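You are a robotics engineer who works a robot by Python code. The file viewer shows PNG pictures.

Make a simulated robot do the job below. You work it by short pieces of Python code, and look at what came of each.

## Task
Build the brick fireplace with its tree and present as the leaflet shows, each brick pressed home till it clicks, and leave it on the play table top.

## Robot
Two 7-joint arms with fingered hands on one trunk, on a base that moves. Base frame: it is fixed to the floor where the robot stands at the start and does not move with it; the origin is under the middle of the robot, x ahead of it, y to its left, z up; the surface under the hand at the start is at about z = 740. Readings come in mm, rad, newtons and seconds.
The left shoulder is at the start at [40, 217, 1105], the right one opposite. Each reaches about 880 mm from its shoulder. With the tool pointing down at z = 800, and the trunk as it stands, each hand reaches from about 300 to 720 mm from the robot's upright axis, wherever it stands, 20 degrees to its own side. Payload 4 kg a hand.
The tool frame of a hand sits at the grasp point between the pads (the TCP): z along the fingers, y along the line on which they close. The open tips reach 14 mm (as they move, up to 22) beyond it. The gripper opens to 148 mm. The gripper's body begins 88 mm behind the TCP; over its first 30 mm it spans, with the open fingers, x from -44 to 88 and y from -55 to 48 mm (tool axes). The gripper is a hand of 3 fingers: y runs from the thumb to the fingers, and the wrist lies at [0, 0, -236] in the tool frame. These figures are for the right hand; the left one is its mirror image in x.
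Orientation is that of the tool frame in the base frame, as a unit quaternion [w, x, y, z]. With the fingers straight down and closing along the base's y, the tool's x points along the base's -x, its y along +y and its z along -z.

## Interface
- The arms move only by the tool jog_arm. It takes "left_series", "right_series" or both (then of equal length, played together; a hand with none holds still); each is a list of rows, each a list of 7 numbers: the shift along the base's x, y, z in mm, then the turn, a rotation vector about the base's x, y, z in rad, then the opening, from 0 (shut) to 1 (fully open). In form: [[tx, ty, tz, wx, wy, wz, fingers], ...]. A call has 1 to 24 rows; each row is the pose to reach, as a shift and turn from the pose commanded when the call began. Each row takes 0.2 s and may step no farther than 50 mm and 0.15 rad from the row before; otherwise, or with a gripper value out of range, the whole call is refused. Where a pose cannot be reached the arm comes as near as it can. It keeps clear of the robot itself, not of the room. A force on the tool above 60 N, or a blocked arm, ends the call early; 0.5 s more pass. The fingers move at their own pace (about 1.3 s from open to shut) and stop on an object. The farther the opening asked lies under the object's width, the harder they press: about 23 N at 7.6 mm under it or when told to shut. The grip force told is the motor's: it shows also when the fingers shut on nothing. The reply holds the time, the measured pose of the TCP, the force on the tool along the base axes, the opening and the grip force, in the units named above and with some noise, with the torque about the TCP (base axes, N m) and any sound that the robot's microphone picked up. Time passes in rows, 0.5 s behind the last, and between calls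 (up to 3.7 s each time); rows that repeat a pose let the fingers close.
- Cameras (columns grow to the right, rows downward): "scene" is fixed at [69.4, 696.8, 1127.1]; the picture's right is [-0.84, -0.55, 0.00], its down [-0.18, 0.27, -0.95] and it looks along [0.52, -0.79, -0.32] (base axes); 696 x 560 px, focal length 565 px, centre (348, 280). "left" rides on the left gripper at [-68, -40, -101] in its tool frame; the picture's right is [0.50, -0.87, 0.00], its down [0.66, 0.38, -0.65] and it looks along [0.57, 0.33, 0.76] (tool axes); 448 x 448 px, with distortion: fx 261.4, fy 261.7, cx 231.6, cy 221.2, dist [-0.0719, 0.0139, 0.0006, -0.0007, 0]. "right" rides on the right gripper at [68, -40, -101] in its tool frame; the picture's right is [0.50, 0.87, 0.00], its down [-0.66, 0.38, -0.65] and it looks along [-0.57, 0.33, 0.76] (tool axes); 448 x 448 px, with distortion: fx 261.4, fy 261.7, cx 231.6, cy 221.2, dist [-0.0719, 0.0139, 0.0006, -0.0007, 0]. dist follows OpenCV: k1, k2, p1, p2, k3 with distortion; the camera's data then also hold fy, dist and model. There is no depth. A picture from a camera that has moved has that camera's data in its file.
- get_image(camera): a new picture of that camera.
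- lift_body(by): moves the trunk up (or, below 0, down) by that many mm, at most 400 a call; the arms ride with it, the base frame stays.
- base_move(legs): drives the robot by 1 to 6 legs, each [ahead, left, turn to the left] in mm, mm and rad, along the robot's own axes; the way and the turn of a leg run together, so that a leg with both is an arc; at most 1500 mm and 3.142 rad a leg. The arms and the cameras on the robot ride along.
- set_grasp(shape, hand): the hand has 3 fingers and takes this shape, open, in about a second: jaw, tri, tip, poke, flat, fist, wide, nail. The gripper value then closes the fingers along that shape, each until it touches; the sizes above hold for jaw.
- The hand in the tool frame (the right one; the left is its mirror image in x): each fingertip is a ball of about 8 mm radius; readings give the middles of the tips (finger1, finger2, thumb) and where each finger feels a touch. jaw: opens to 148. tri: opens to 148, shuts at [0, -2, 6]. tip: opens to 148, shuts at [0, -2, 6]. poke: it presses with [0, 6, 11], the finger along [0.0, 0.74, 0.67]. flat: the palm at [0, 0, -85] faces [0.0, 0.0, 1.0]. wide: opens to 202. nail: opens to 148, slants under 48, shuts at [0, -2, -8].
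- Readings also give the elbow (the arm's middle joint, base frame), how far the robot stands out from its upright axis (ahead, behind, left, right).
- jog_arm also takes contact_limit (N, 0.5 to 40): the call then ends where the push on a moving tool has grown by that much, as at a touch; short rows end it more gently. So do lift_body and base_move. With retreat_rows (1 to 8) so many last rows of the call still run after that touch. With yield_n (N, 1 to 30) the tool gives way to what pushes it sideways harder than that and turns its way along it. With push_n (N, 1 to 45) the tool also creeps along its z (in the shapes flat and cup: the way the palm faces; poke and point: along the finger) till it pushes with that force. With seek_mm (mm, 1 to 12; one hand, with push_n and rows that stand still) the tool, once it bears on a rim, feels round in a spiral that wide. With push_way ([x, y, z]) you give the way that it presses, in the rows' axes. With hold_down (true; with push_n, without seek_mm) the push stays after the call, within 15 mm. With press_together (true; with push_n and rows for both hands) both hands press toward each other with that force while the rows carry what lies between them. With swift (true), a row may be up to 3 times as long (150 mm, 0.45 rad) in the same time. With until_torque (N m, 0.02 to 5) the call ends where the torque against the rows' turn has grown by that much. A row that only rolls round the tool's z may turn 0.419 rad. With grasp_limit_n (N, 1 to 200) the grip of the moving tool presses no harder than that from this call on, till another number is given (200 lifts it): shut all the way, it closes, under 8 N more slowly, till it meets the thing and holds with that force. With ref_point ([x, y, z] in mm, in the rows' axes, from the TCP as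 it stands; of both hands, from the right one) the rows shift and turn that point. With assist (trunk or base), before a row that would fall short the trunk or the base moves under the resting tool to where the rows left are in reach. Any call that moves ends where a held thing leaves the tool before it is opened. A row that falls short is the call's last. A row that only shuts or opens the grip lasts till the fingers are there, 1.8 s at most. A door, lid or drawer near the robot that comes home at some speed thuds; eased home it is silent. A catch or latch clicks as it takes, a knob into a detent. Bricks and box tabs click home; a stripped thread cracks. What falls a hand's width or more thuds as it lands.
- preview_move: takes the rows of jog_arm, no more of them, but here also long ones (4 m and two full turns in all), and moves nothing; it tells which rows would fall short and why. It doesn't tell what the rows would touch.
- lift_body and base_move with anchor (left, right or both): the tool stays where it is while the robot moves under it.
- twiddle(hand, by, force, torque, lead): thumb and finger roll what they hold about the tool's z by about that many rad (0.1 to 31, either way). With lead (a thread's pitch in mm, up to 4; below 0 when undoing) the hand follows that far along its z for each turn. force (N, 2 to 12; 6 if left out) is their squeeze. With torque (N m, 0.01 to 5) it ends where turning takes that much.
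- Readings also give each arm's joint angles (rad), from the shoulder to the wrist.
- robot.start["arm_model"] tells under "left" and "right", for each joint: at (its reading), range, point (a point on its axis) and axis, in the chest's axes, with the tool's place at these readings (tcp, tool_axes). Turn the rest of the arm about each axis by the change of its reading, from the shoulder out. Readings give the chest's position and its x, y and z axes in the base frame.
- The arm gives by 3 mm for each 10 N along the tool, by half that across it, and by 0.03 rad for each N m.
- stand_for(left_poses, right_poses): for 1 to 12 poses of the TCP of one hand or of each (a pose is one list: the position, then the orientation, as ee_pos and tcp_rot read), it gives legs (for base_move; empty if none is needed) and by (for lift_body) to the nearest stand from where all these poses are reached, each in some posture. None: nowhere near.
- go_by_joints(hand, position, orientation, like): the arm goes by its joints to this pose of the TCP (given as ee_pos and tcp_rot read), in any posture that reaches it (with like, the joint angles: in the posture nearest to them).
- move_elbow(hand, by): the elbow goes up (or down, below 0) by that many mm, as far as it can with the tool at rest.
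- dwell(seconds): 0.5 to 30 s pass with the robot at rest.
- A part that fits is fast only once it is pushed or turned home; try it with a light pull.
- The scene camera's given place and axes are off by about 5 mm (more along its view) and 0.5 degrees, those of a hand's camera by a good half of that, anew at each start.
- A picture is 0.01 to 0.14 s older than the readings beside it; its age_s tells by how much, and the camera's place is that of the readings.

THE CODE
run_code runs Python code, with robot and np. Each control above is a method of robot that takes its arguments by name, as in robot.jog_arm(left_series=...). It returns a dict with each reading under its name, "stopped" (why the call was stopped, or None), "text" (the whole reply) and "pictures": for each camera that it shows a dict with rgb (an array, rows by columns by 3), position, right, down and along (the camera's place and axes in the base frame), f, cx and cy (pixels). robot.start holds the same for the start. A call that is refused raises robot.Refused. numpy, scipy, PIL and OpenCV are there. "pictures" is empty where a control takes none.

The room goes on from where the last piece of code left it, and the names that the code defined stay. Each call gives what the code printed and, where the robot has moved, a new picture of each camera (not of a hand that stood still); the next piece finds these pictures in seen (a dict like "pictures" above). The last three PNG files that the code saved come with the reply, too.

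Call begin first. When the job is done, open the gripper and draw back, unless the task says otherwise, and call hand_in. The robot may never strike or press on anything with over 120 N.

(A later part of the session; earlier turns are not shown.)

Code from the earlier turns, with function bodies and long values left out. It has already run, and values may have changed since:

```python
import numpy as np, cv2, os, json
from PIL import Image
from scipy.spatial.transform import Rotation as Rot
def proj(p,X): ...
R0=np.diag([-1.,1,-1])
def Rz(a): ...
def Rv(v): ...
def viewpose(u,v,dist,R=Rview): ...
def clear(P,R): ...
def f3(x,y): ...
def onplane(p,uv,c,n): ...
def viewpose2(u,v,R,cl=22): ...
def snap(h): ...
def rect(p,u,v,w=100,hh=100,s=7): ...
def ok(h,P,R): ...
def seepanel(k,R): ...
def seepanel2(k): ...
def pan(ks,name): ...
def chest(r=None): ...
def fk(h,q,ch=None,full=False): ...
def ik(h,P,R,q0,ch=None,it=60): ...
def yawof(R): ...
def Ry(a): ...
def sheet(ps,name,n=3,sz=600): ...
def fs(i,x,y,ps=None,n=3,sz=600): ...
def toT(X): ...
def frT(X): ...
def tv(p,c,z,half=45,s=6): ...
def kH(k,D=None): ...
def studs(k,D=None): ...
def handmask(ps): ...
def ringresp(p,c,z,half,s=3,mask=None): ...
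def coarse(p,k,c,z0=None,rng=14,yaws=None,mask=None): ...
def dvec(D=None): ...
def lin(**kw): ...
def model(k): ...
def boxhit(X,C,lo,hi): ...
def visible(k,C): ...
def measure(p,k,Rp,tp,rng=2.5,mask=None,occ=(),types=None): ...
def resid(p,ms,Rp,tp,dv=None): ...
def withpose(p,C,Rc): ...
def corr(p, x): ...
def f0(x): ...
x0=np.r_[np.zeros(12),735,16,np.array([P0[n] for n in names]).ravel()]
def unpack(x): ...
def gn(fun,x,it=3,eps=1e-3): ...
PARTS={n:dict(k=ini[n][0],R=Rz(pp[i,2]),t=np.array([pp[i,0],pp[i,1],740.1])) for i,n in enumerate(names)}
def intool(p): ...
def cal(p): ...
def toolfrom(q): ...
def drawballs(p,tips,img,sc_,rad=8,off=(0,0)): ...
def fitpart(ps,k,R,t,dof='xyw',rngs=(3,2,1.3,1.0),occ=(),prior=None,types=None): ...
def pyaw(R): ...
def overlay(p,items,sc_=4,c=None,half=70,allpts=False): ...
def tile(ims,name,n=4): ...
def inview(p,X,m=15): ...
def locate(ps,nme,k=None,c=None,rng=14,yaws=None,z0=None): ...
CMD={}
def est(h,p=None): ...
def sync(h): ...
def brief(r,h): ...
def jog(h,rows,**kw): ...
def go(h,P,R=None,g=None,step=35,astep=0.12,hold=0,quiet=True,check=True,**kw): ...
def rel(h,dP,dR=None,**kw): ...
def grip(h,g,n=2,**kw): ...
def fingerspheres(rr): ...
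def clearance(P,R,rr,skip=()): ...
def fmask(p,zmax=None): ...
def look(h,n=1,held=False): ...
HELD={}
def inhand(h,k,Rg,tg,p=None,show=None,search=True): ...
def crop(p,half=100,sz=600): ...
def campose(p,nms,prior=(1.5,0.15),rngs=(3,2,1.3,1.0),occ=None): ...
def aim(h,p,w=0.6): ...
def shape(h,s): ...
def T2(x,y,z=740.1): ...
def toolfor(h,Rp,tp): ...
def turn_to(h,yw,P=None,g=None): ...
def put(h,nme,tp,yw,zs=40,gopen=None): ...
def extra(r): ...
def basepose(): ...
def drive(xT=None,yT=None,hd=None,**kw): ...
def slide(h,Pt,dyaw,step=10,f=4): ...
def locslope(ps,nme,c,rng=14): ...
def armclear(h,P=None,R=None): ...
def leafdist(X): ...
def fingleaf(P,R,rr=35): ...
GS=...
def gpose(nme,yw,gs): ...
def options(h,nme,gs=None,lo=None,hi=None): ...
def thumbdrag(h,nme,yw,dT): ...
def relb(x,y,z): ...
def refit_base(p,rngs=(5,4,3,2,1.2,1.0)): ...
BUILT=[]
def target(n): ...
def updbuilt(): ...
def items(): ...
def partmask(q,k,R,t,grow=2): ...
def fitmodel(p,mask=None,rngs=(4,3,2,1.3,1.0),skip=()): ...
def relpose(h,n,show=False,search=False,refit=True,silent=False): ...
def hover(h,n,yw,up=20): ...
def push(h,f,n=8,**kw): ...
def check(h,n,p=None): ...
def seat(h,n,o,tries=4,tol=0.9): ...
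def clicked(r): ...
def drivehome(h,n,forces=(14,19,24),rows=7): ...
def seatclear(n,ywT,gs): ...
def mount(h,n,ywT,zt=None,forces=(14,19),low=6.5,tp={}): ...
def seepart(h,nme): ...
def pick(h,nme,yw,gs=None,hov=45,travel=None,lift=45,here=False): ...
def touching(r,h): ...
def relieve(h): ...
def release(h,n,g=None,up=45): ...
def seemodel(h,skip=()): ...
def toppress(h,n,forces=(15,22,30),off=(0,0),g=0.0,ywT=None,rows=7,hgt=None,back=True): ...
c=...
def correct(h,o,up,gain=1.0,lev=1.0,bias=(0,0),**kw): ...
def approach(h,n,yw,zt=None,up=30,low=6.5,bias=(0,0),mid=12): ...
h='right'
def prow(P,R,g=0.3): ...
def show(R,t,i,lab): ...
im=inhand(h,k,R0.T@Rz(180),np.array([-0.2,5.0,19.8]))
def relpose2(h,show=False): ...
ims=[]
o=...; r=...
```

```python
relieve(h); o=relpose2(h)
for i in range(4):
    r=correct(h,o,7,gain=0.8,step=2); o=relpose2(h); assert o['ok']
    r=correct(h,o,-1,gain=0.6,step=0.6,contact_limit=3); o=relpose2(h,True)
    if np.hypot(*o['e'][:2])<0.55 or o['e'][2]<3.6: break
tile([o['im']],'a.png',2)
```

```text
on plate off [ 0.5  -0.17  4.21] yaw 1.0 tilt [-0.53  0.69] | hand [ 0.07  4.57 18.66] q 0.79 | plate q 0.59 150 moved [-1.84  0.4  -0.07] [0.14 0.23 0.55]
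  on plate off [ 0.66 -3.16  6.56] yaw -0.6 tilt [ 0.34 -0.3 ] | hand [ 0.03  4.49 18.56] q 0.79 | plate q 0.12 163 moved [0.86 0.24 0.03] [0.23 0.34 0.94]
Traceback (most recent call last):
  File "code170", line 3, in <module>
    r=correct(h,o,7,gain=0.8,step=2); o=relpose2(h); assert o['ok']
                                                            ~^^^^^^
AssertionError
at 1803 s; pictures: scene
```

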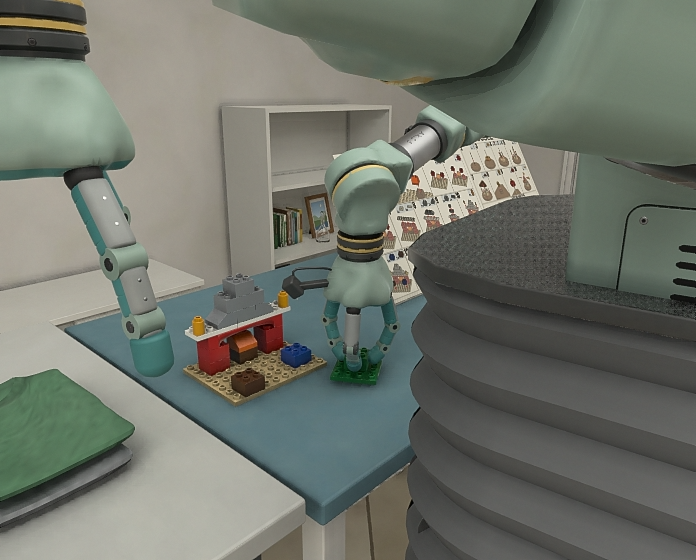

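```python
p=look(h,3,True); qt=intool(p); k,Rh,th=HELD[h]
q=dict(qt); q['mask']=p['mask']|fmask(p)|partmask(qt,k,Rh,th); res=[]
for dz in (0,2,3,4,6):
    R_,t_,i_=fitpart([q],'p44',Rh,th-Rh@[0,0,6.35+dz],'all',rngs=(4,3,2,1.3,1.0),prior=[3,3,3,3,3,5])
    print(dz,Rh.T@(th-t_)-[0,0,6.35],np.degrees(Rot.from_matrix(Rh.T@R_).as_rotvec()),i_['q'],i_['n']); res.append((i_['q'],R_,t_))
_,R_,t_=max(res,key=lambda a:a[0]); P,R=toolfrom(cal(p)); print('plate in base',P+R@t_,np.degrees(Rot.from_matrix(R@R_@Rz(-pyaw(R@R_))).as_rotvec()))
s=snap('scene'); sc=cv2.resize(s['rgb'][330:400,320:390],(720,720),interpolation=cv2.INTER_CUBIC)
tile([overlay(qt,[(k,Rh,th),('p44',R_,t_)],3,c=(231,190),half=120),sc],'a.png',2)
```

```text
0 [-0.16 -0.04  3.61] [-0.34 -0.39  0.26] 0.52 152
2 [-0.22 -0.05  3.87] [-0.08 -0.71  0.31] 0.53 152
3 [-0.26 -0.05  3.9 ] [-0.01 -0.8   0.37] 0.52 153
4 [-0.23 -0.04  4.01] [ 0.04 -0.82  0.35] 0.52 153
6 [-0.25 -0.03  4.33] [ 0.24 -1.14  0.38] 0.52 152
plate in base [452.7   94.79 742.82] [ 0.64 -0.83  0.  ]
at 1803 s; pictures: a.png
```

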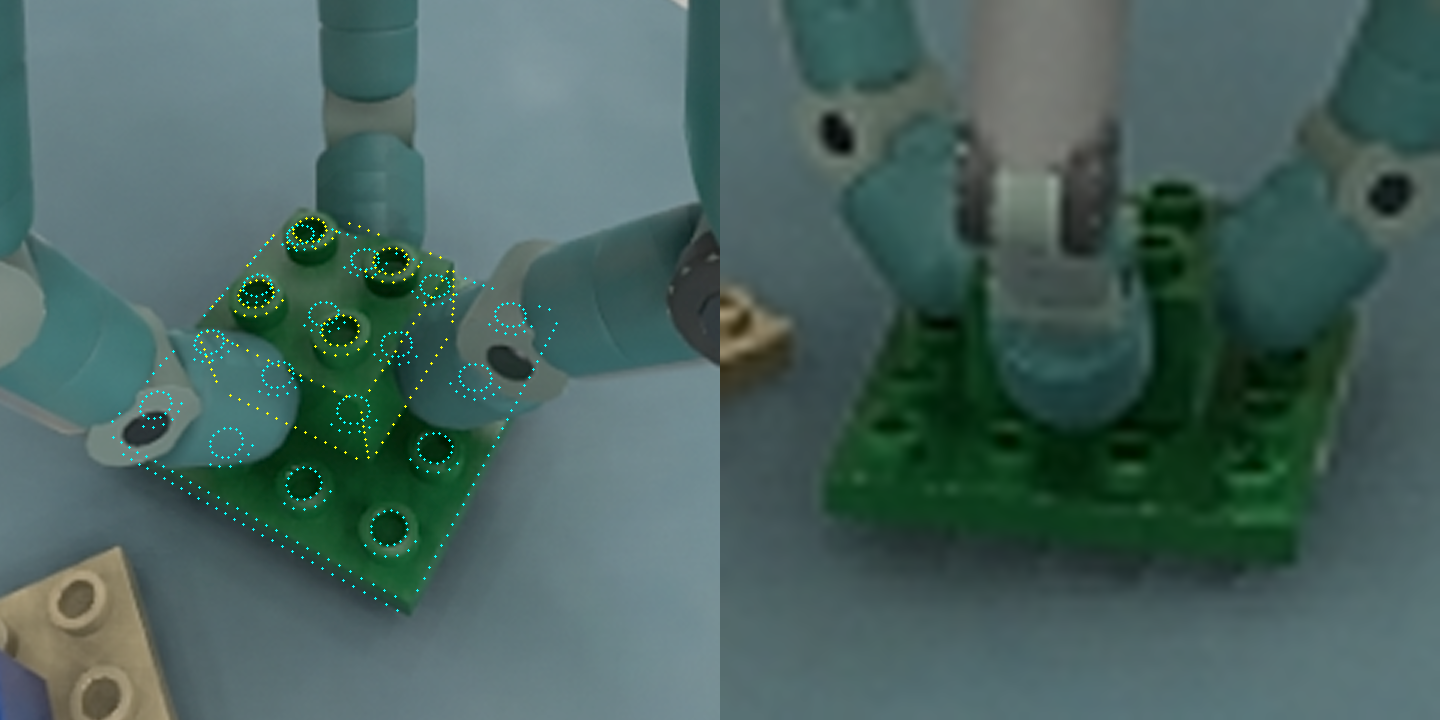

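```python
r=rel(h,[0,0,-7],step=0.7,contact_limit=3)
PARTS['green44'].update(R=Rz(pyaw(R@R_)),t=np.r_[(P+R@t_)[:2],740.1])
o=relpose2(h,True); ims=[]; done=False
for f in (14,19):
    r=push(h,f,7,push_way=[0,0,-1]); o=relpose2(h,True); ims.append(o['im']); done=clicked(r)
    if done or abs(o['tilt']).max()>4 or HELD[h][2][2]<17: break
tile(ims,'a.png',2)
```

```text
r t=1805 P [448.3 101.2 768.2] yaw -156.8 [-2.91 -2.94] F [0.8, 0.2, 0.3] w 28.7 gf 23.2 ["stopped in row 9 (right hand): the force on the tool changed by as much as was asked; the commanded pose now lies on the row's line, as far along as the tool got"]
  on plate off [0.19 0.01 4.07] yaw -0.1 tilt [-0.5  -0.31] | hand [ 0.07  4.56 18.66] q 0.76 | plate q 0.56 156 moved [-0.65  1.32  0.57] [0.14 0.21 0.53]
r t=1807 P [450.8 100.5 764.1] yaw -156.9 [-3.13 -2.98] F [-1.0, -1.58, 11.04] w 28.8 gf 22.8 ['heard: click']
    [[15.7, 10.0, 9.2], [-16.2, 10.3, 9.1], [0.6, -9.2, 4.6]] [-0.14, -0.01, -0.05]
  on plate off [-0.05 -0.05  0.23] yaw -0.2 tilt [-0.15 -0.17] | hand [-0.18  4.63 18.45] q 0.76 | plate q 0.57 148 moved [-0.36 -0.15 -0.63] [0.14 0.22 0.51]
at 1807 s; pictures: scene, right, a.png
```

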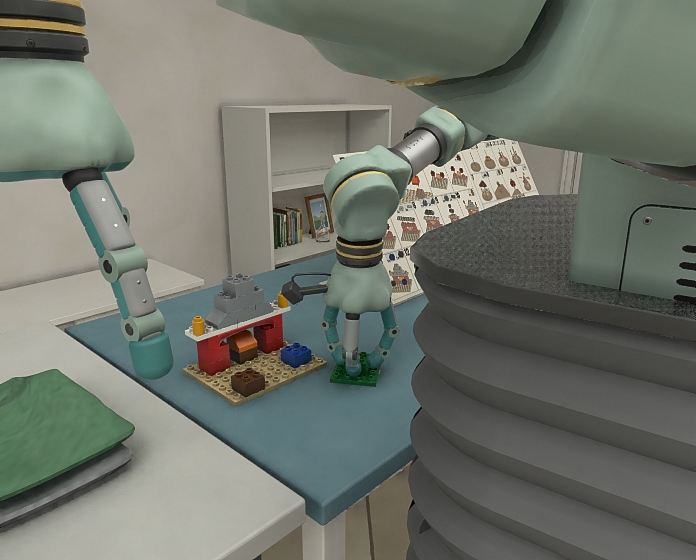

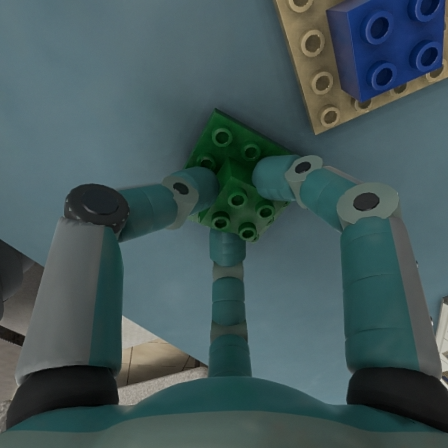

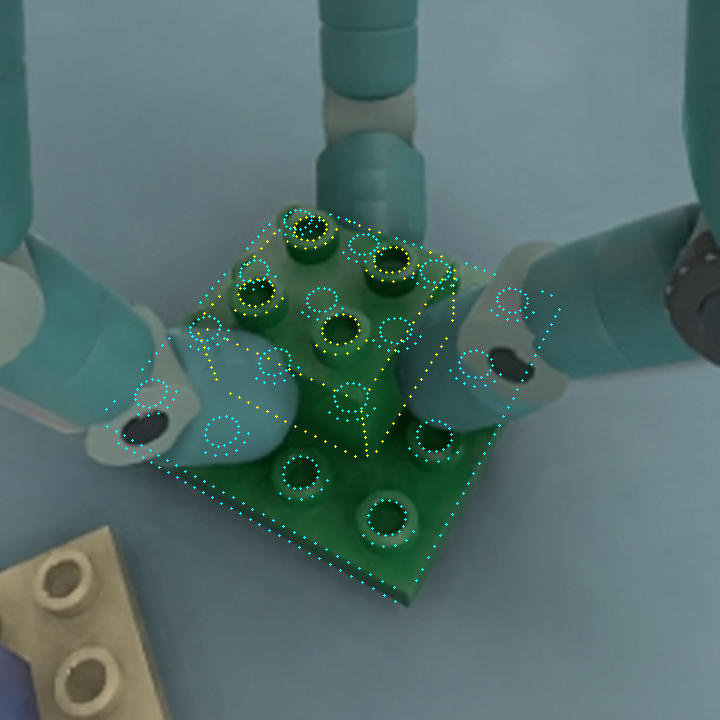

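```python
release(h,None,0.34,up=40)
go(h,CMD[h][0],Ry(yawof(CMD[h][1])),hold=3)
p=cal(look(h,2)); b=PARTS['green44']
R_,t_,i_=fitpart([p],'p44',b['R'],b['t'],'xyw',rngs=(4,3,2,1.3,1.0),occ=[('b22',b['R'],b['t']+[0,0,6.35])]); print(t_,pyaw(R_),i_)
R2,t2,i2=fitpart([p],'b22',R_,t_+[0,0,6.35],'all',rngs=(3,2,1.3,1.0),prior=[3,3,3,3,3,5]); print(R_.T@(t2-t_),np.degrees(Rot.from_matrix(R_.T@R2).as_rotvec()),i2)
b.update(R=R_,t=t_); PARTS['green']=dict(k='b22',R=R_.copy(),t=t_+[0,0,6.35])
tile([overlay(p,[('b22',R_,t_+[0,0,6.35]),('p44',R_,t_)],4,half=90)],'a.png')
```

```text
[452.46  94.34 740.1 ] 23.09656411962163 {'n': 298, 'inl': 250, 'med': 0.15, 'q': 0.76, 'sd': array([0.05, 0.06, 0.12])}
[-0.01  0.06  6.6 ] [-0.01 -0.12 -0.23] {'n': 187, 'inl': 166, 'med': 0.11, 'q': 0.78, 'sd': array([0.18, 0.26, 0.53, 0.53, 0.57, 0.32])}
at 1818 s; pictures: scene, right, a.png
```

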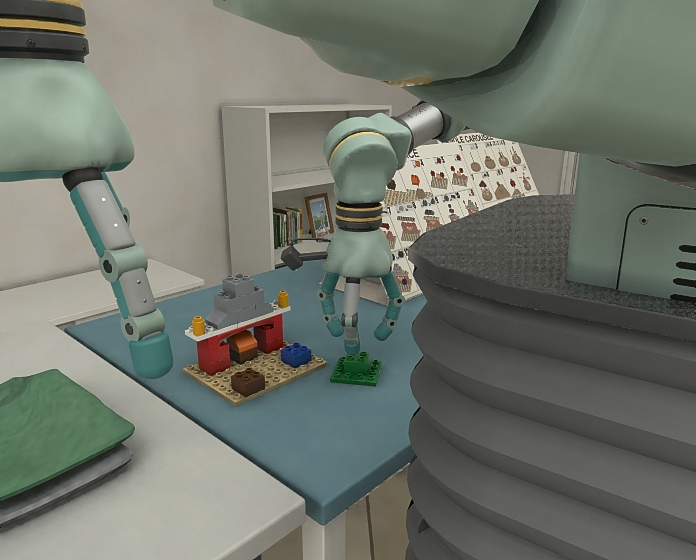

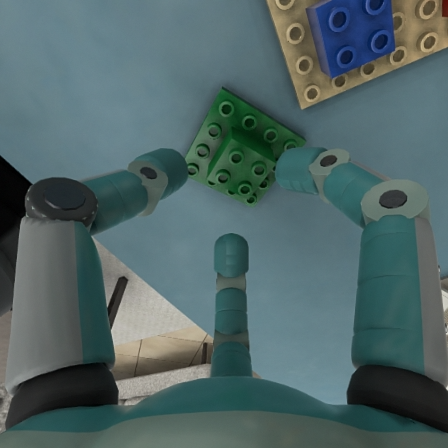

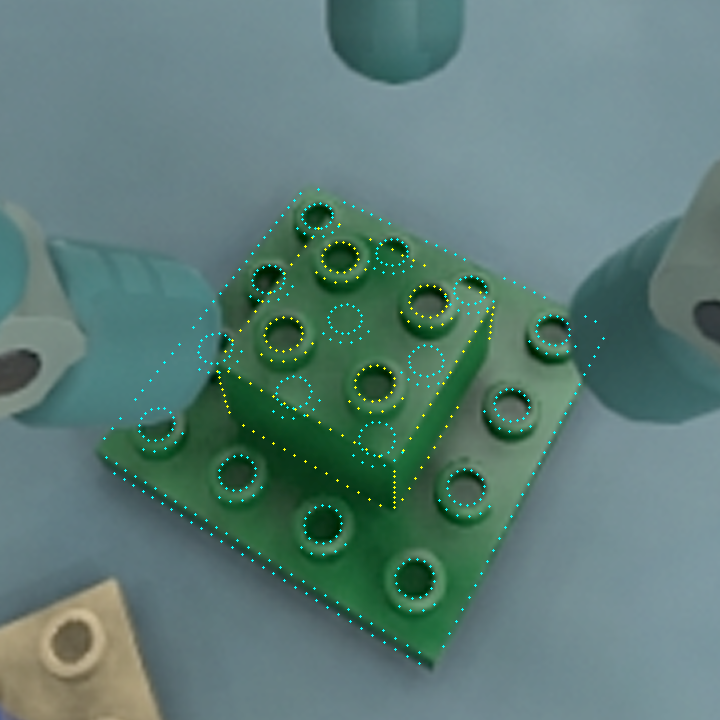

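```python
gsT=dict(GS['b22'],y=-2.8,z=21.3)
aim(h,seepart(h,'green'),0.8); P,R=gpose('green',203.1,gsT); print(toT(P))
go(h,P+[0,0,18],R,step=10,hold=3,contact_limit=4)
ims=pick(h,'green',203.1,gsT,here=True,lift=30)
k,Rh,th=HELD[h]
ims.append(inhand(h,k,R0.T@Rz(180),np.array([-0.3,0.5,20.3])))
tile([cv2.resize(i,(600,600)) for i in ims],'a.png',3)
```

```text
[429.75 171.38 767.75]
  at grasp [0.82 1.12 0.72]
green w 34.7 gf 15.9 [[21.7, 13.0, 5.5], [-19.4, 12.1, 5.7], [0.0, -21.5, 3.2]] [[17.2, 12.7, 5.3], [-15.1, 12.3, 5.9], [0.3, -16.5, 4.9]]
in hand b22 t [ 1.1  -1.55 20.81] yaw -179.1 tilt [-1.34  0.61] {'n': 152, 'inl': 140, 'med': 0.13, 'q': 0.8, 'sd': array([0.29, 0.17, 0.43, 0.45, 0.53, 0.35])}
in hand b22 t [ 1.16 -1.57 20.74] yaw -179.1 tilt [-1.33  0.65] {'n': 152, 'inl': 136, 'med': 0.12, 'q': 0.79, 'sd': array([0.3 , 0.17, 0.44, 0.44, 0.55, 0.35])}
at 1827 s; pictures: scene, right, a.png
```

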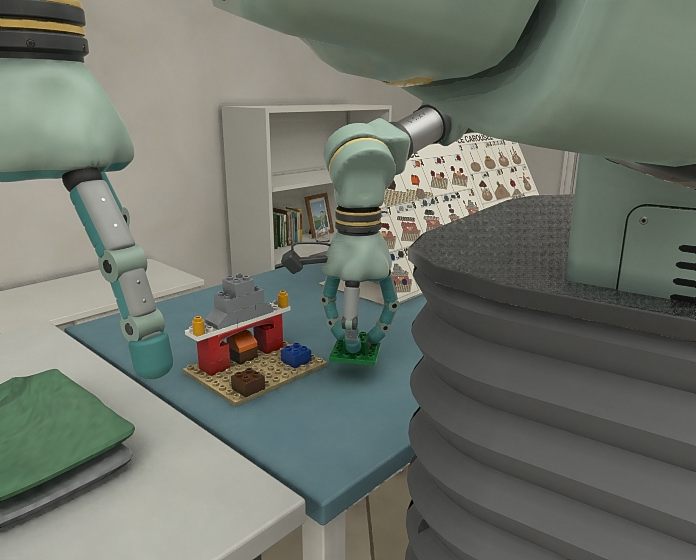

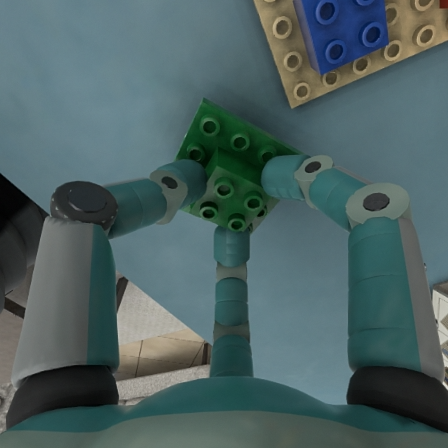

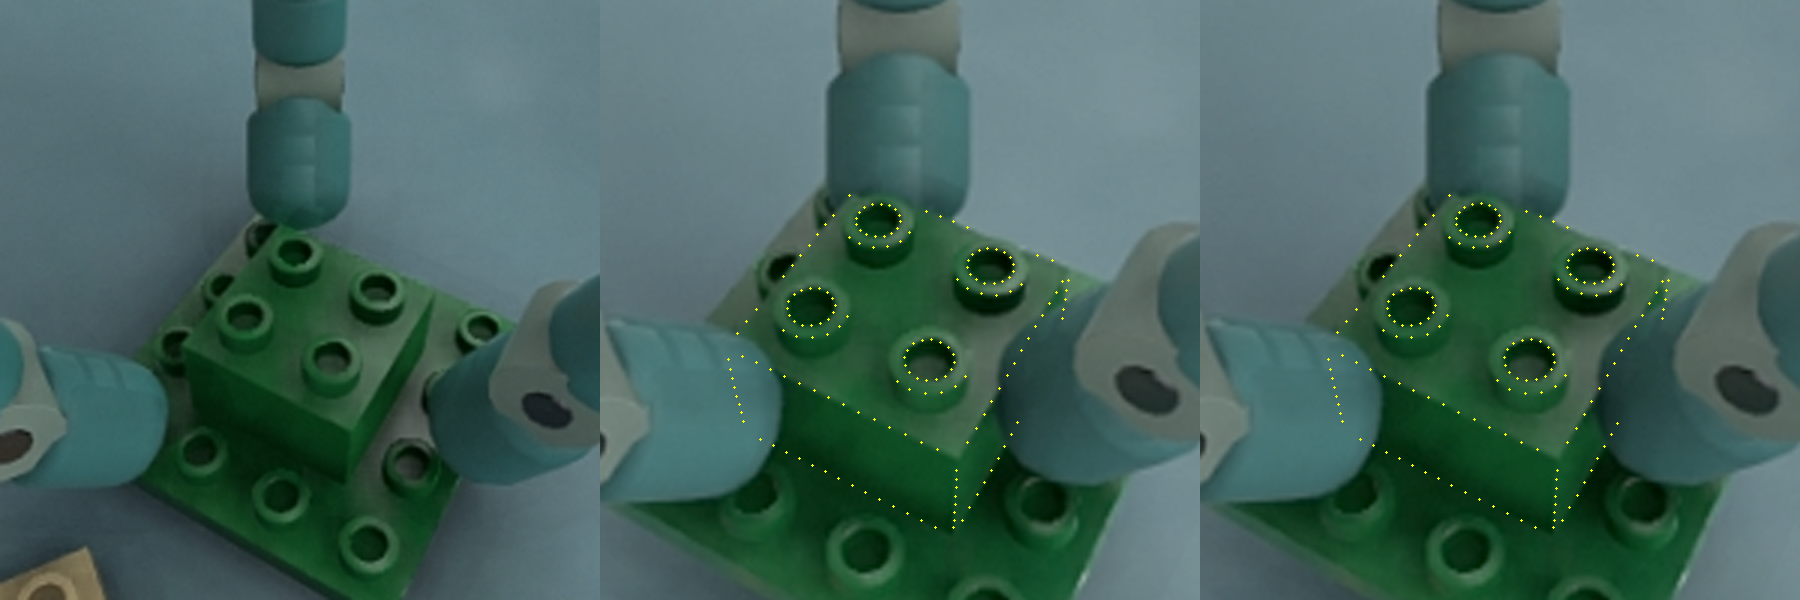

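```python
def fitpair(qt,R,t,rngs=(3,2.5,2,1.5,1.2,1.0)):
    loc=[('b22',np.zeros(3)),('p44',np.array([0,0,-6.35]))]; R0_=R.copy(); t0=t.copy(); x=np.zeros(6); cz=np.array([0,0,10.])
    pw=1/np.array([3,3,1.5,4,4,6])**2
    def app(y):
        Rn=Rv(np.radians(y[3:]))@R0_; return Rn,t0+y[:3]+R0_@cz-Rn@cz
    for rng in rngs:
        Rm,tm=app(x); mss=[]
        for i,(k,tl) in enumerate(loc):
            m=measure(qt,k,Rm,tm+Rm@tl,rng,occ=[('b22',Rm,tm)] if i else ())
            if m is not None and len(m['idx'])>3: mss.append((i,m))
        def f(y):
            Rm,tm=app(y); return np.concatenate([resid(qt,m,Rm,tm+Rm@loc[i][1]) for i,m in mss])
        w0=np.concatenate([m['w'] for i,m in mss]); r0=f(x); J=np.array([(f(x+1e-3*e)-r0)/1e-3 for e in np.eye(6)]).T; y=np.zeros(6)
        for it in range(6):
            r=r0+J@y; w=w0/(1+(r/(0.35*rng))**2)/0.8**2; Hh=J.T@(J*w[:,None])+np.diag(pw); y=y-np.linalg.solve(Hh,J.T@(w*r)+pw*(x+y))
        x=x+y; r=r0+J@y
    nt=sum(m['ntot'] for i,m in mss); return (*app(x),dict(n=nt,q=round(float((np.abs(r)<0.5).sum()/nt),2)))
def relpose3(h,show=False):
    n='top'; p=look(h,2,True); k,Rh,th=HELD[h]; qt=intool(p)
    Rh,th,ih=fitpair(qt,Rh,th)
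    if ih['q']>0.5: HELD[h]=(k,Rh,th)
    else: k,Rh,th=HELD[h]
    mask=p['mask']|fmask(p)|partmask(qt,k,Rh,th)|partmask(qt,'p44',Rh,th-Rh@[0,0,6.35],3)
    q,info=fitmodel(cal(p),mask); P,R=toolfrom(q); Rp=R@Rh; tp=P+R@th
    _,Rt,tt=target(n); Rb=PARTS['base']['R']
    dy=(pyaw(Rp)-pyaw(Rt)+45)%90-45; zp=Rb.T@Rp[:,2]; e=Rb.T@(tp-tt)
    out=dict(e=e,dyaw=dy,tilt=np.degrees([-zp[1],zp[0]]),q=q,P=P,R=R,Rp=Rp,tp=tp,Rt=Rz(pyaw(Rp)-dy),tt=tt,ok=info['q']>0.5 and ih['q']>0.5)
    print('  tree off',e,'yaw %.1f'%dy,'tilt',out['tilt'],'| hand',th,'q',ih['q'],'| model q',info['q'],info['n'],'moved',info['x'][[0,1,5]],info['sd'])
    if show: out['im']=overlay(q,[(k,Rp,tp),('p44',Rp,tp-Rp@[0,0,6.35])]+items(),3,c=(231,205),half=120)
    return out
PARTS.pop('green44',None)
yw=pyaw(PARTS['base']['R'])+360
go(h,[*CMD[h][0][:2],835],step=12); turn_to(h,yw,T2(425,250,845)); go(h,T2(465,315,845),step=25,hold=3)
o=relpose3(h); assert o['ok']
r=correct(h,o,25,step=10,bias=(0,-3),contact_limit=3); o=relpose3(h); assert o['ok'] and not r['stopped']
r=correct(h,o,12,step=5,contact_limit=2.5); o=relpose3(h); assert o['ok'] and not r['stopped']
r=correct(h,o,6.5,gain=0.7,step=2,contact_limit=2.5); o=relpose3(h,True)
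tile([o['im']],'a.png')
```

```text
tree off [ -2.6  -27.8   51.19] yaw 0.7 tilt [-1.46  0.79] | hand [ 1.17 -1.48 20.84] q 0.88 | model q 0.78 465 moved [-0.4   0.05 -0.02] [0.09 0.11 0.13]
  tree off [-0.53 -4.35 26.18] yaw 0.3 tilt [-0.2   0.29] | hand [ 1.14 -1.45 20.8 ] q 0.89 | model q 0.81 498 moved [-0.6   1.01 -0.03] [0.08 0.08 0.1 ]
  tree off [ 1.13 -0.09 11.88] yaw -0.2 tilt [ 0.22 -0.08] | hand [ 1.15 -1.44 20.81] q 0.9 | model q 0.83 484 moved [ 0.14 -1.57 -0.13] [0.08 0.1  0.13]
  tree off [-0.18 -0.39  6.1 ] yaw -0.0 tilt [ 0.47 -0.19] | hand [ 1.19 -1.49 20.87] q 0.91 | model q 0.88 465 moved [-0.47  0.93  0.03] [0.09 0.11 0.14]
at 1837 s; pictures: scene, right, a.png
```

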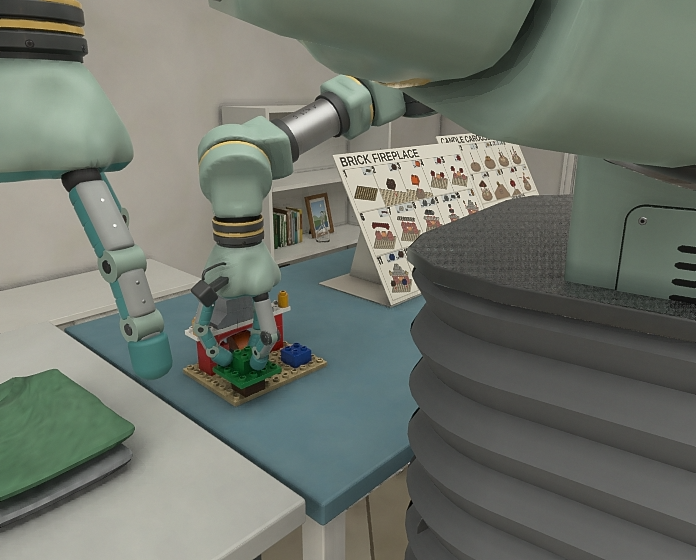

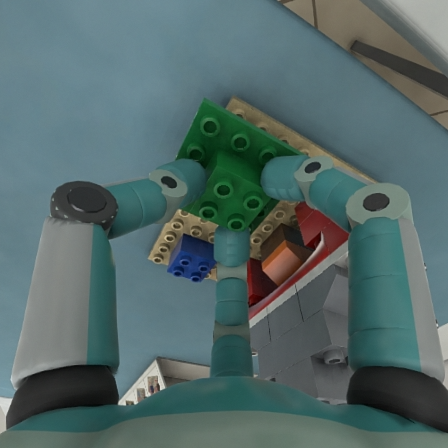

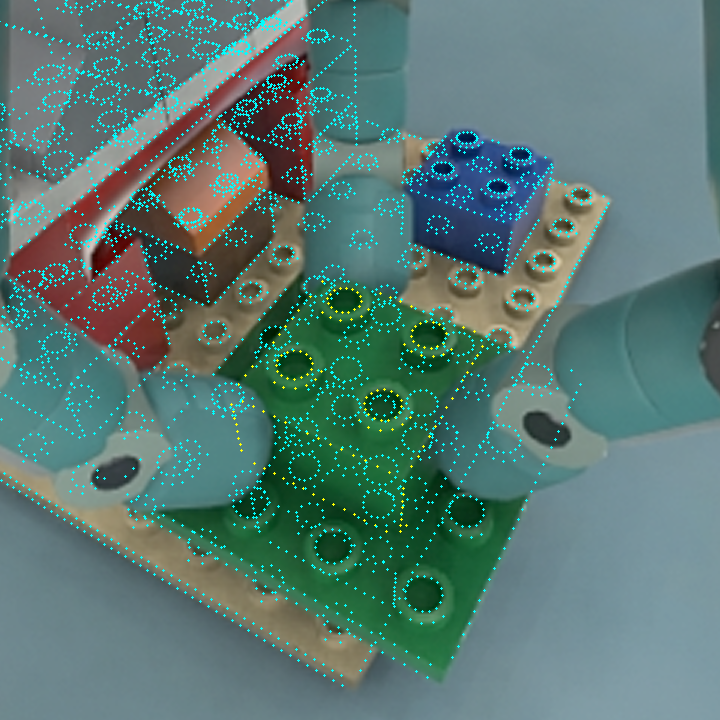

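```python
for i in range(4):
    r=correct(h,o,-1,gain=0.6,step=0.6,contact_limit=3); o=relpose3(h,True)
    if np.hypot(*o['e'][:2])<0.65 or o['e'][2]<3.4: break
    r=correct(h,o,6.5,gain=0.7,step=2); o=relpose3(h); assert o['ok']
tile([o['im']],'a.png')
```

```text
r t=1839 P [541.8 221.  797. ] yaw -102.3 [-0.96 -0.63] F [0.5, 0.8, 0.4] w 33.7 gf 20.8 ["stopped in row 8 (right hand): the force on the tool changed by as much as was asked; the commanded pose now lies on the row's line, as far along as the tool got"]
  tree off [0.17 0.15 3.07] yaw -0.2 tilt [0.02 0.32] | hand [ 1.18 -1.01 20.78] q 0.89 | model q 0.87 448 moved [-1.03 -1.32 -0.06] [0.09 0.12 0.15]
at 1839 s; pictures: scene, right, a.png
```

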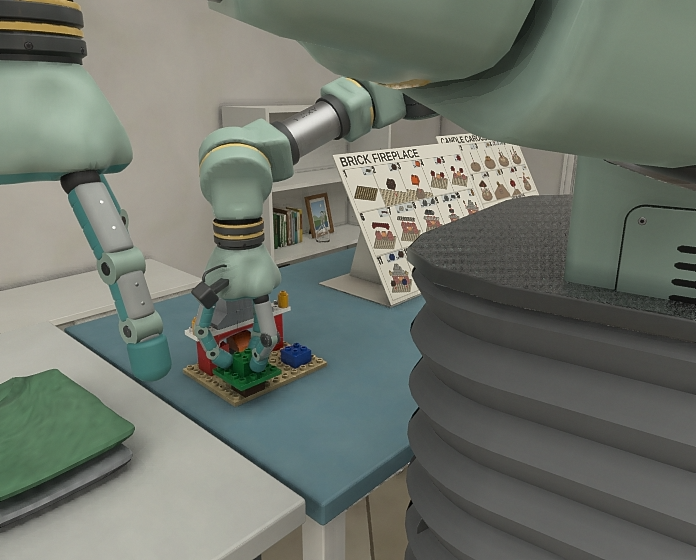

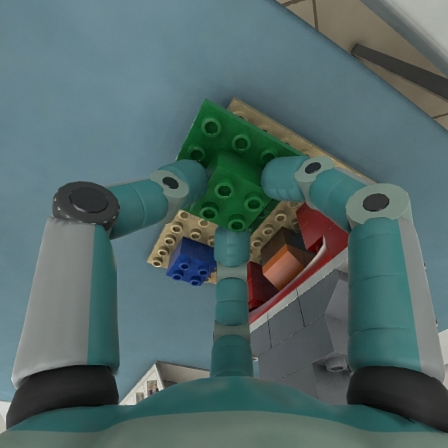

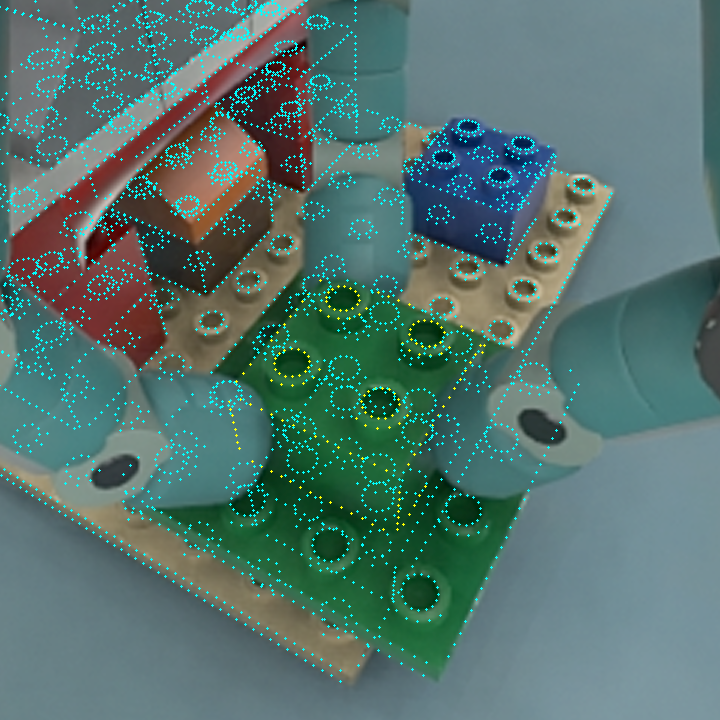

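```python
ims=[]; done=False
for f in (14,19):
    r=push(h,f,7); o=relpose3(h,True); ims.append(o['im']); done=clicked(r)
    if done or abs(o['tilt']).max()>3 or not o['ok']: break
print(done); tile(ims,'a.png',2)
```

```text
r t=1840 P [540.8 221.4 791.6] yaw -102.3 [-0.91 -0.88] F [-1.69, -1.84, 9.5] w 35.3 gf 22.8 ['heard: click']
    [[15.7, 12.2, 3.6], [-15.4, 11.7, 4.5], [-0.1, -17.1, 3.4]] [-0.04, 0.05, 0.0]
  tree off [ 0.09  0.12 -0.06] yaw -0.0 tilt [-1.02  0.06] | hand [ 0.84 -1.43 19.3 ] q 0.88 | model q 0.88 443 moved [ 2.02  0.57 -0.07] [0.09 0.14 0.16]
True
at 1840 s; pictures: scene, right, a.png
```

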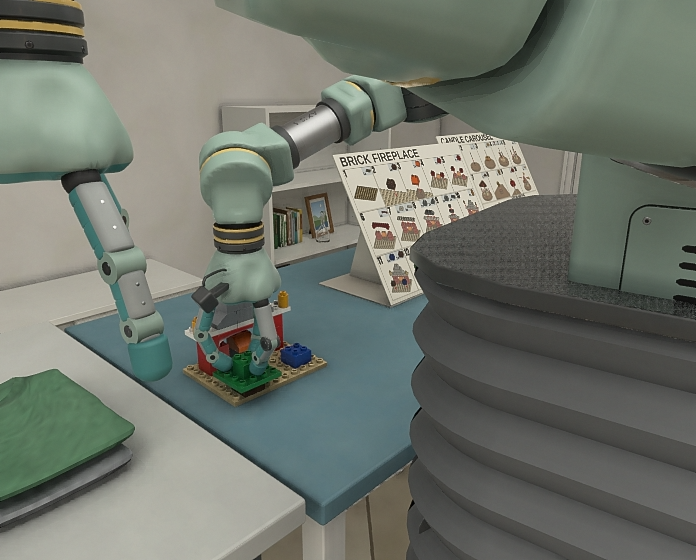

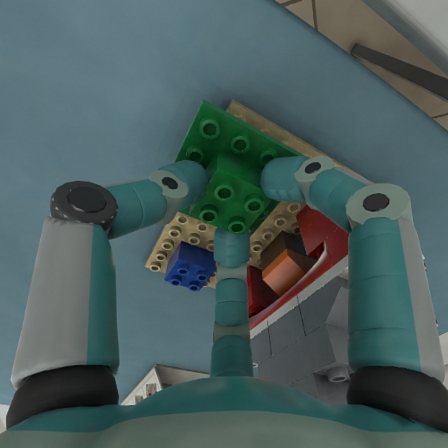

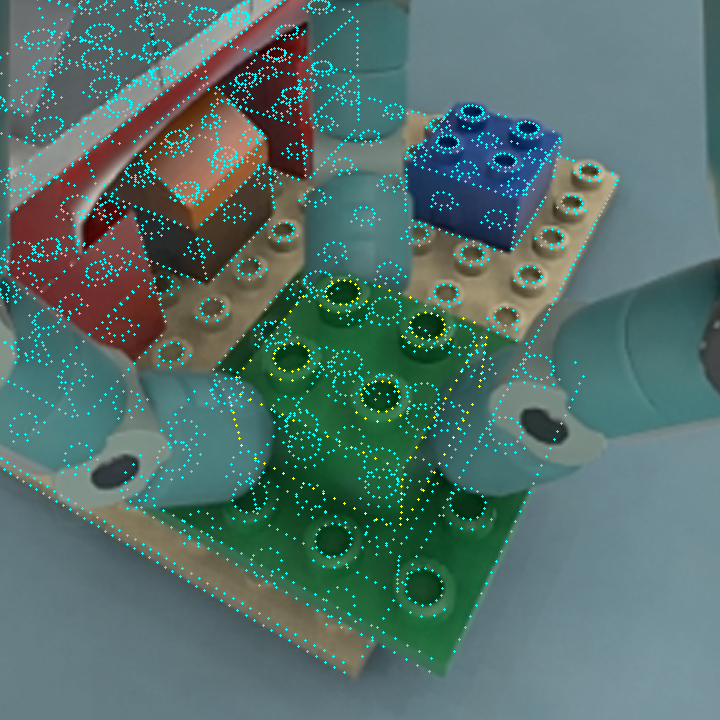

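```python
BUILT.append('crown')
release(h,'top',0.34,up=32)
rel(h,PARTS['base']['R']@[0,-20,25],step=10,hold=3,contact_limit=3)
p=look(h,3); ims=[check(h,'crown',p),check(h,'top',p)]
tile(ims,'a.png',2)
```

```text
check crown [ 0.26  0.03 -0.58] yaw 0.1 tilt [-0.78  0.19] q 0.81 [0.13 0.21 0.44 0.38 0.4  0.17] model q 0.68 moved [-1.66  0.45 -0.04]
  check top [-0.51 -0.42  0.62] yaw -0.2 tilt [-0.85  0.58] q 0.71 [0.3  0.55 1.   0.9  0.91 0.47] model q 0.72 moved [ 0.07 -0.12  0.08]
at 1854 s; pictures: scene, right, a.png
```

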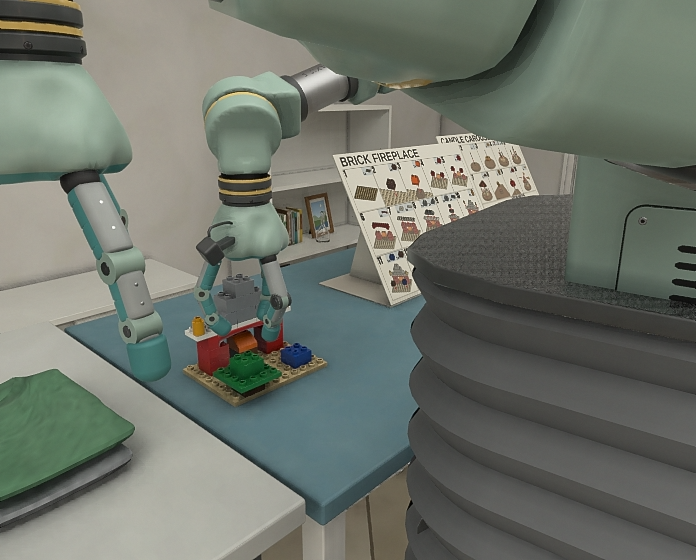

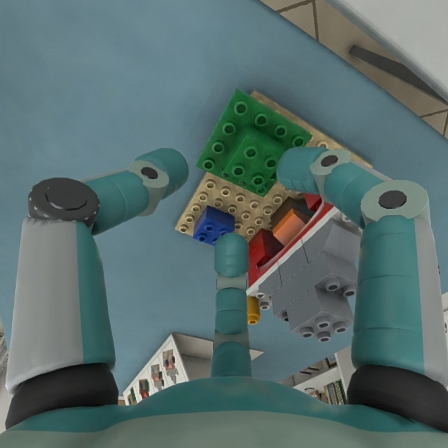

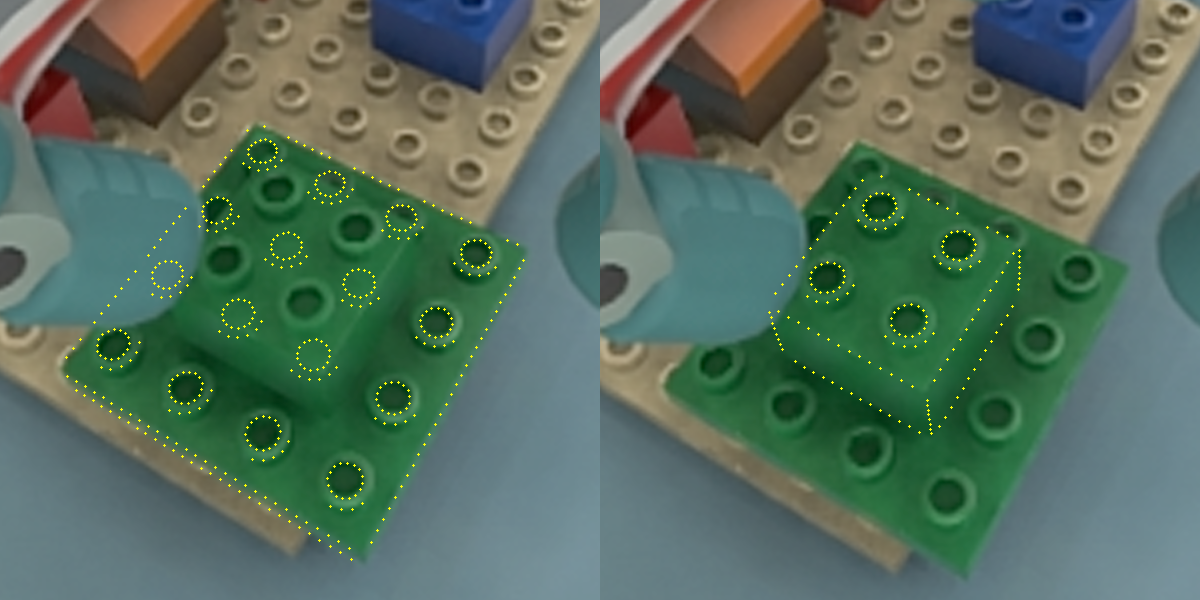

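```python
go(h,T2(410,280,900),step=20)
turn_to(h,-40,T2(420,240,910),g=1.0)
rel(h,[0,0,0],hold=3)
p=look(h,3); q,info=fitmodel(cal(p),p['mask'],rngs=(5,4,3,2,1.3,1.0)); print(info)
for nn in BUILT: check(h,nn,p) if nn not in ('wM',) else None
Image.fromarray(cv2.resize(p['rgb'][::-1,::-1],(1120,1120),interpolation=cv2.INTER_CUBIC)).save('a.png')
```

```text
{'x': array([ 0.87, -0.6 ,  0.39, -0.1 ,  0.04, -0.02]), 'n': 1807, 'q': 0.86, 'sd': array([0.11, 0.05, 0.12])}
  check log [0.41 1.09 0.01] yaw -2.1 tilt [ 0.28 -0.83] q 0.75 [2.71 1.05 3.   2.43 2.99 3.81] model q 0.85 moved [0.   0.02 0.  ]
  check fire [-0.12  0.53  0.17] yaw -0.0 tilt [ 0.04 -0.18] q 1.0 [1.92 0.63 2.12 2.65 2.98 2.88] model q 0.84 moved [-0.    0.02  0.  ]
  check rL1 [ 0.28 -0.19 -0.75] yaw 0.4 tilt [ 0.4  -0.61] q 0.71 [1.86 0.64 2.1  2.02 2.86 1.56] model q 0.85 moved [ 0.02  0.02 -0.  ]
  check rR1 [0.02 1.33 0.  ] yaw 1.0 tilt [ 0.17 -0.14] q 0.8 [2.44 1.43 3.   2.46 2.95 4.46] model q 0.85 moved [ 0.01  0.01 -0.  ]
  check rR2 [ 0.02 -0.09  0.16] yaw -1.8 tilt [-0.02  0.82] q 0.67 [1.82 1.07 2.07 2.39 2.86 3.57] model q 0.83 moved [ 0.    0.01 -0.  ]
  check rL2 [-0.15 -0.09  0.  ] yaw 0.1 tilt [-0.2   0.45] q 0.75 [2.76 1.07 3.   2.51 2.98 2.95] model q 0.82 moved [0.01 0.02 0.  ]
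  check ARCH [-0.11  0.42  0.  ] yaw -0.6 tilt [0.21 0.01] q 0.8 [2.19 0.55 3.   2.45 2.92 3.62] model q 0.8 moved [ 0.01  0.01 -0.  ]
  check wR [-0.04  0.16 -0.45] yaw 0.4 tilt [-0.44 -0.12] q 0.78 [2.14 0.74 1.92 2.36 1.47 1.9 ] model q 0.85 moved [-0.01  0.02  0.01]
  check wL [-0.1   0.23 -0.09] yaw -0.8 tilt [-0.25 -0.29] q 0.9 [2.27 0.55 1.88 2.61 1.41 2.11] model q 0.85 moved [ 0.01  0.02 -0.  ]
  check gM [0. 0. 0.] yaw 0.0 tilt [-0.  0.] q 0 None model q 0.83 moved [ 0.01  0.02 -0.  ]
  check sL [-2.44 -1.98 -0.11] yaw 4.7 tilt [-1.87  1.2 ] q 0.55 [2.3  0.7  1.8  2.13 1.89 1.68] model q 0.83 moved [ 0.01  0.01 -0.01]
  check sR [ 0.04  0.05 -0.01] yaw -0.4 tilt [ 0.01 -0.54] q 0.61 [2.34 0.88 1.99 2.5  2.76 1.77] model q 0.83 moved [-0.    0.02  0.01]
  check g24 [0.17 0.03 0.56] yaw -0.3 tilt [ 0.43 -0.98] q 0.68 [1.63 0.2  1.16 1.22 1.19 1.3 ] model q 0.8 moved [ 0.04  0.01 -0.01]
  check gT [ 0.12 -1.13  0.87] yaw 0.2 tilt [ 0.26 -0.45] q 0.81 [2.02 0.18 1.22 1.07 0.86 1.11] model q 0.81 moved [-0.    0.02  0.01]
  check cR [-0.01  0.05 -0.47] yaw -0.0 tilt [-1.08  0.31] q 0.72 [2.13 0.87 1.81 2.37 2.45] model q 0.84 moved [-0.02  0.01  0.  ]
  check cL [-0.26 -0.15 -0.23] yaw 0.0 tilt [0.3  0.51] q 0.76 [2.26 0.6  1.72 2.26 2.36] model q 0.84 moved [0.01 0.03 0.  ]
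  check gift [ 0.2   0.39 -0.48] yaw -0.1 tilt [ 0.41 -0.49] q 0.85 [1.03 0.34 1.54 1.22 1.25 0.77] model q 0.82 moved [0.02 0.02 0.  ]
  check trunk [0. 0. 0.] yaw 0.0 tilt [-0.  0.] q 0 None model q 0.86 moved [ 0.01  0.02 -0.  ]
  check crown [ 0.02  0.04 -0.35] yaw -0.2 tilt [-0.42 -0.11] q 0.87 [0.53 0.18 0.74 0.43 0.55 0.25] model q 0.79 moved [-0.04  0.04  0.01]
  check top [0.26 0.41 0.32] yaw -0.5 tilt [ 0.75 -0.22] q 0.83 [1.14 0.37 1.5  0.98 1.08 0.66] model q 0.8 moved [0.   0.01 0.  ]
at 1866 s; pictures: scene, right, a.png
```

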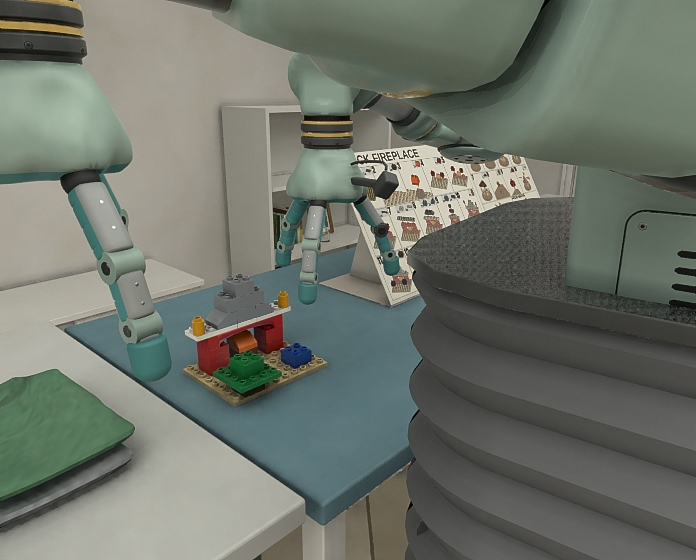

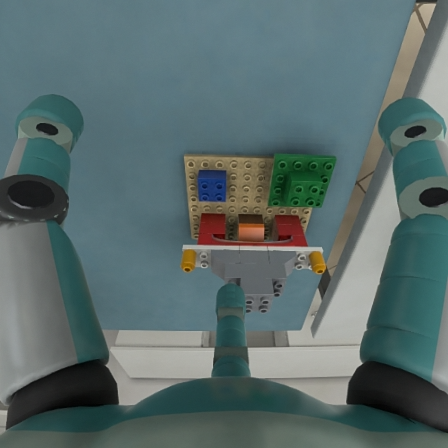

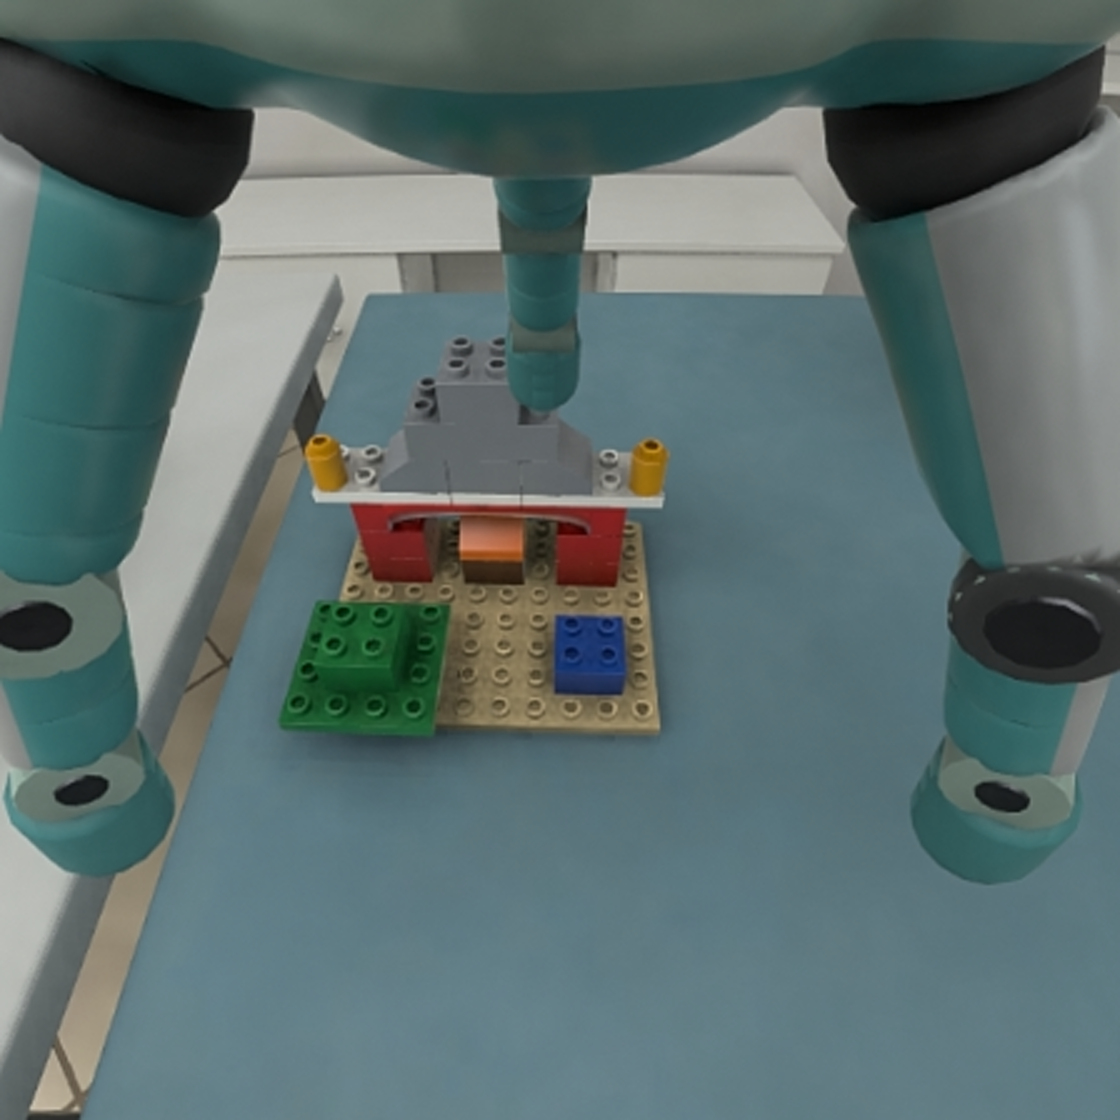

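```python
ax=T2(0,1,0)-T2(0,0,0); Rt_=Rv(-np.array(ax)*np.radians(24))@Ry(-40)
print(Rt_[:,2])
go(h,T2(405,245,850),Rt_,step=15,hold=3,contact_limit=4)
p=look(h,4); q,info=fitmodel(cal(p),p['mask'],rngs=(5,4,3,2,1.3,1.0)); print(info)
for nn in ('sL','sR','g24','gT','crown','top','trunk','gift'): check(h,nn,p)
c=proj(q,[target('ARCH')[2]])[0]; print(c)
x0,y0=int(np.clip(c[0]-120,0,208)),int(np.clip(c[1]-140,0,208))
im=cv2.resize(p['rgb'][y0:y0+240,x0:x0+240][::-1,::-1],(1200,1200),interpolation=cv2.INTER_CUBIC)
Image.fromarray((255*(im/255.)**0.85).astype(np.uint8)).save('a.png')
```

```text
[ 0.4  -0.07 -0.91]
Traceback (most recent call last):
  File "code180", line 3, in <module>
    go(h,T2(405,245,850),Rt_,step=15,hold=3,contact_limit=4)
    ~~^^^^^^^^^^^^^^^^^^^^^^^^^^^^^^^^^^^^^^^^^^^^^^^^^^^^^^
  File "code31", line 35, in go
    if 'every row is in reach' not in t: raise RuntimeError('reach: '+t)
                                         ^^^^^^^^^^^^^^^^^^^^^^^^^^^^^^^
RuntimeError: reach: right hand would fall short: row 4, 5, 6, 7, 8 (row 4: joint 5, 7 at its end (1 is at the shoulder); short by 7.0 mm and 0.052 rad; another posture of the arm reaches the last pose; with assist the robot looks for a place from which the rows are in reach)
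right fingertips at the last pose, as now bent (base frame): [[420.0, 244.0, 828.0], [519.0, 155.0, 879.0], [396.0, 104.0, 828.0]]
at 1866 s; pictures: scene
```

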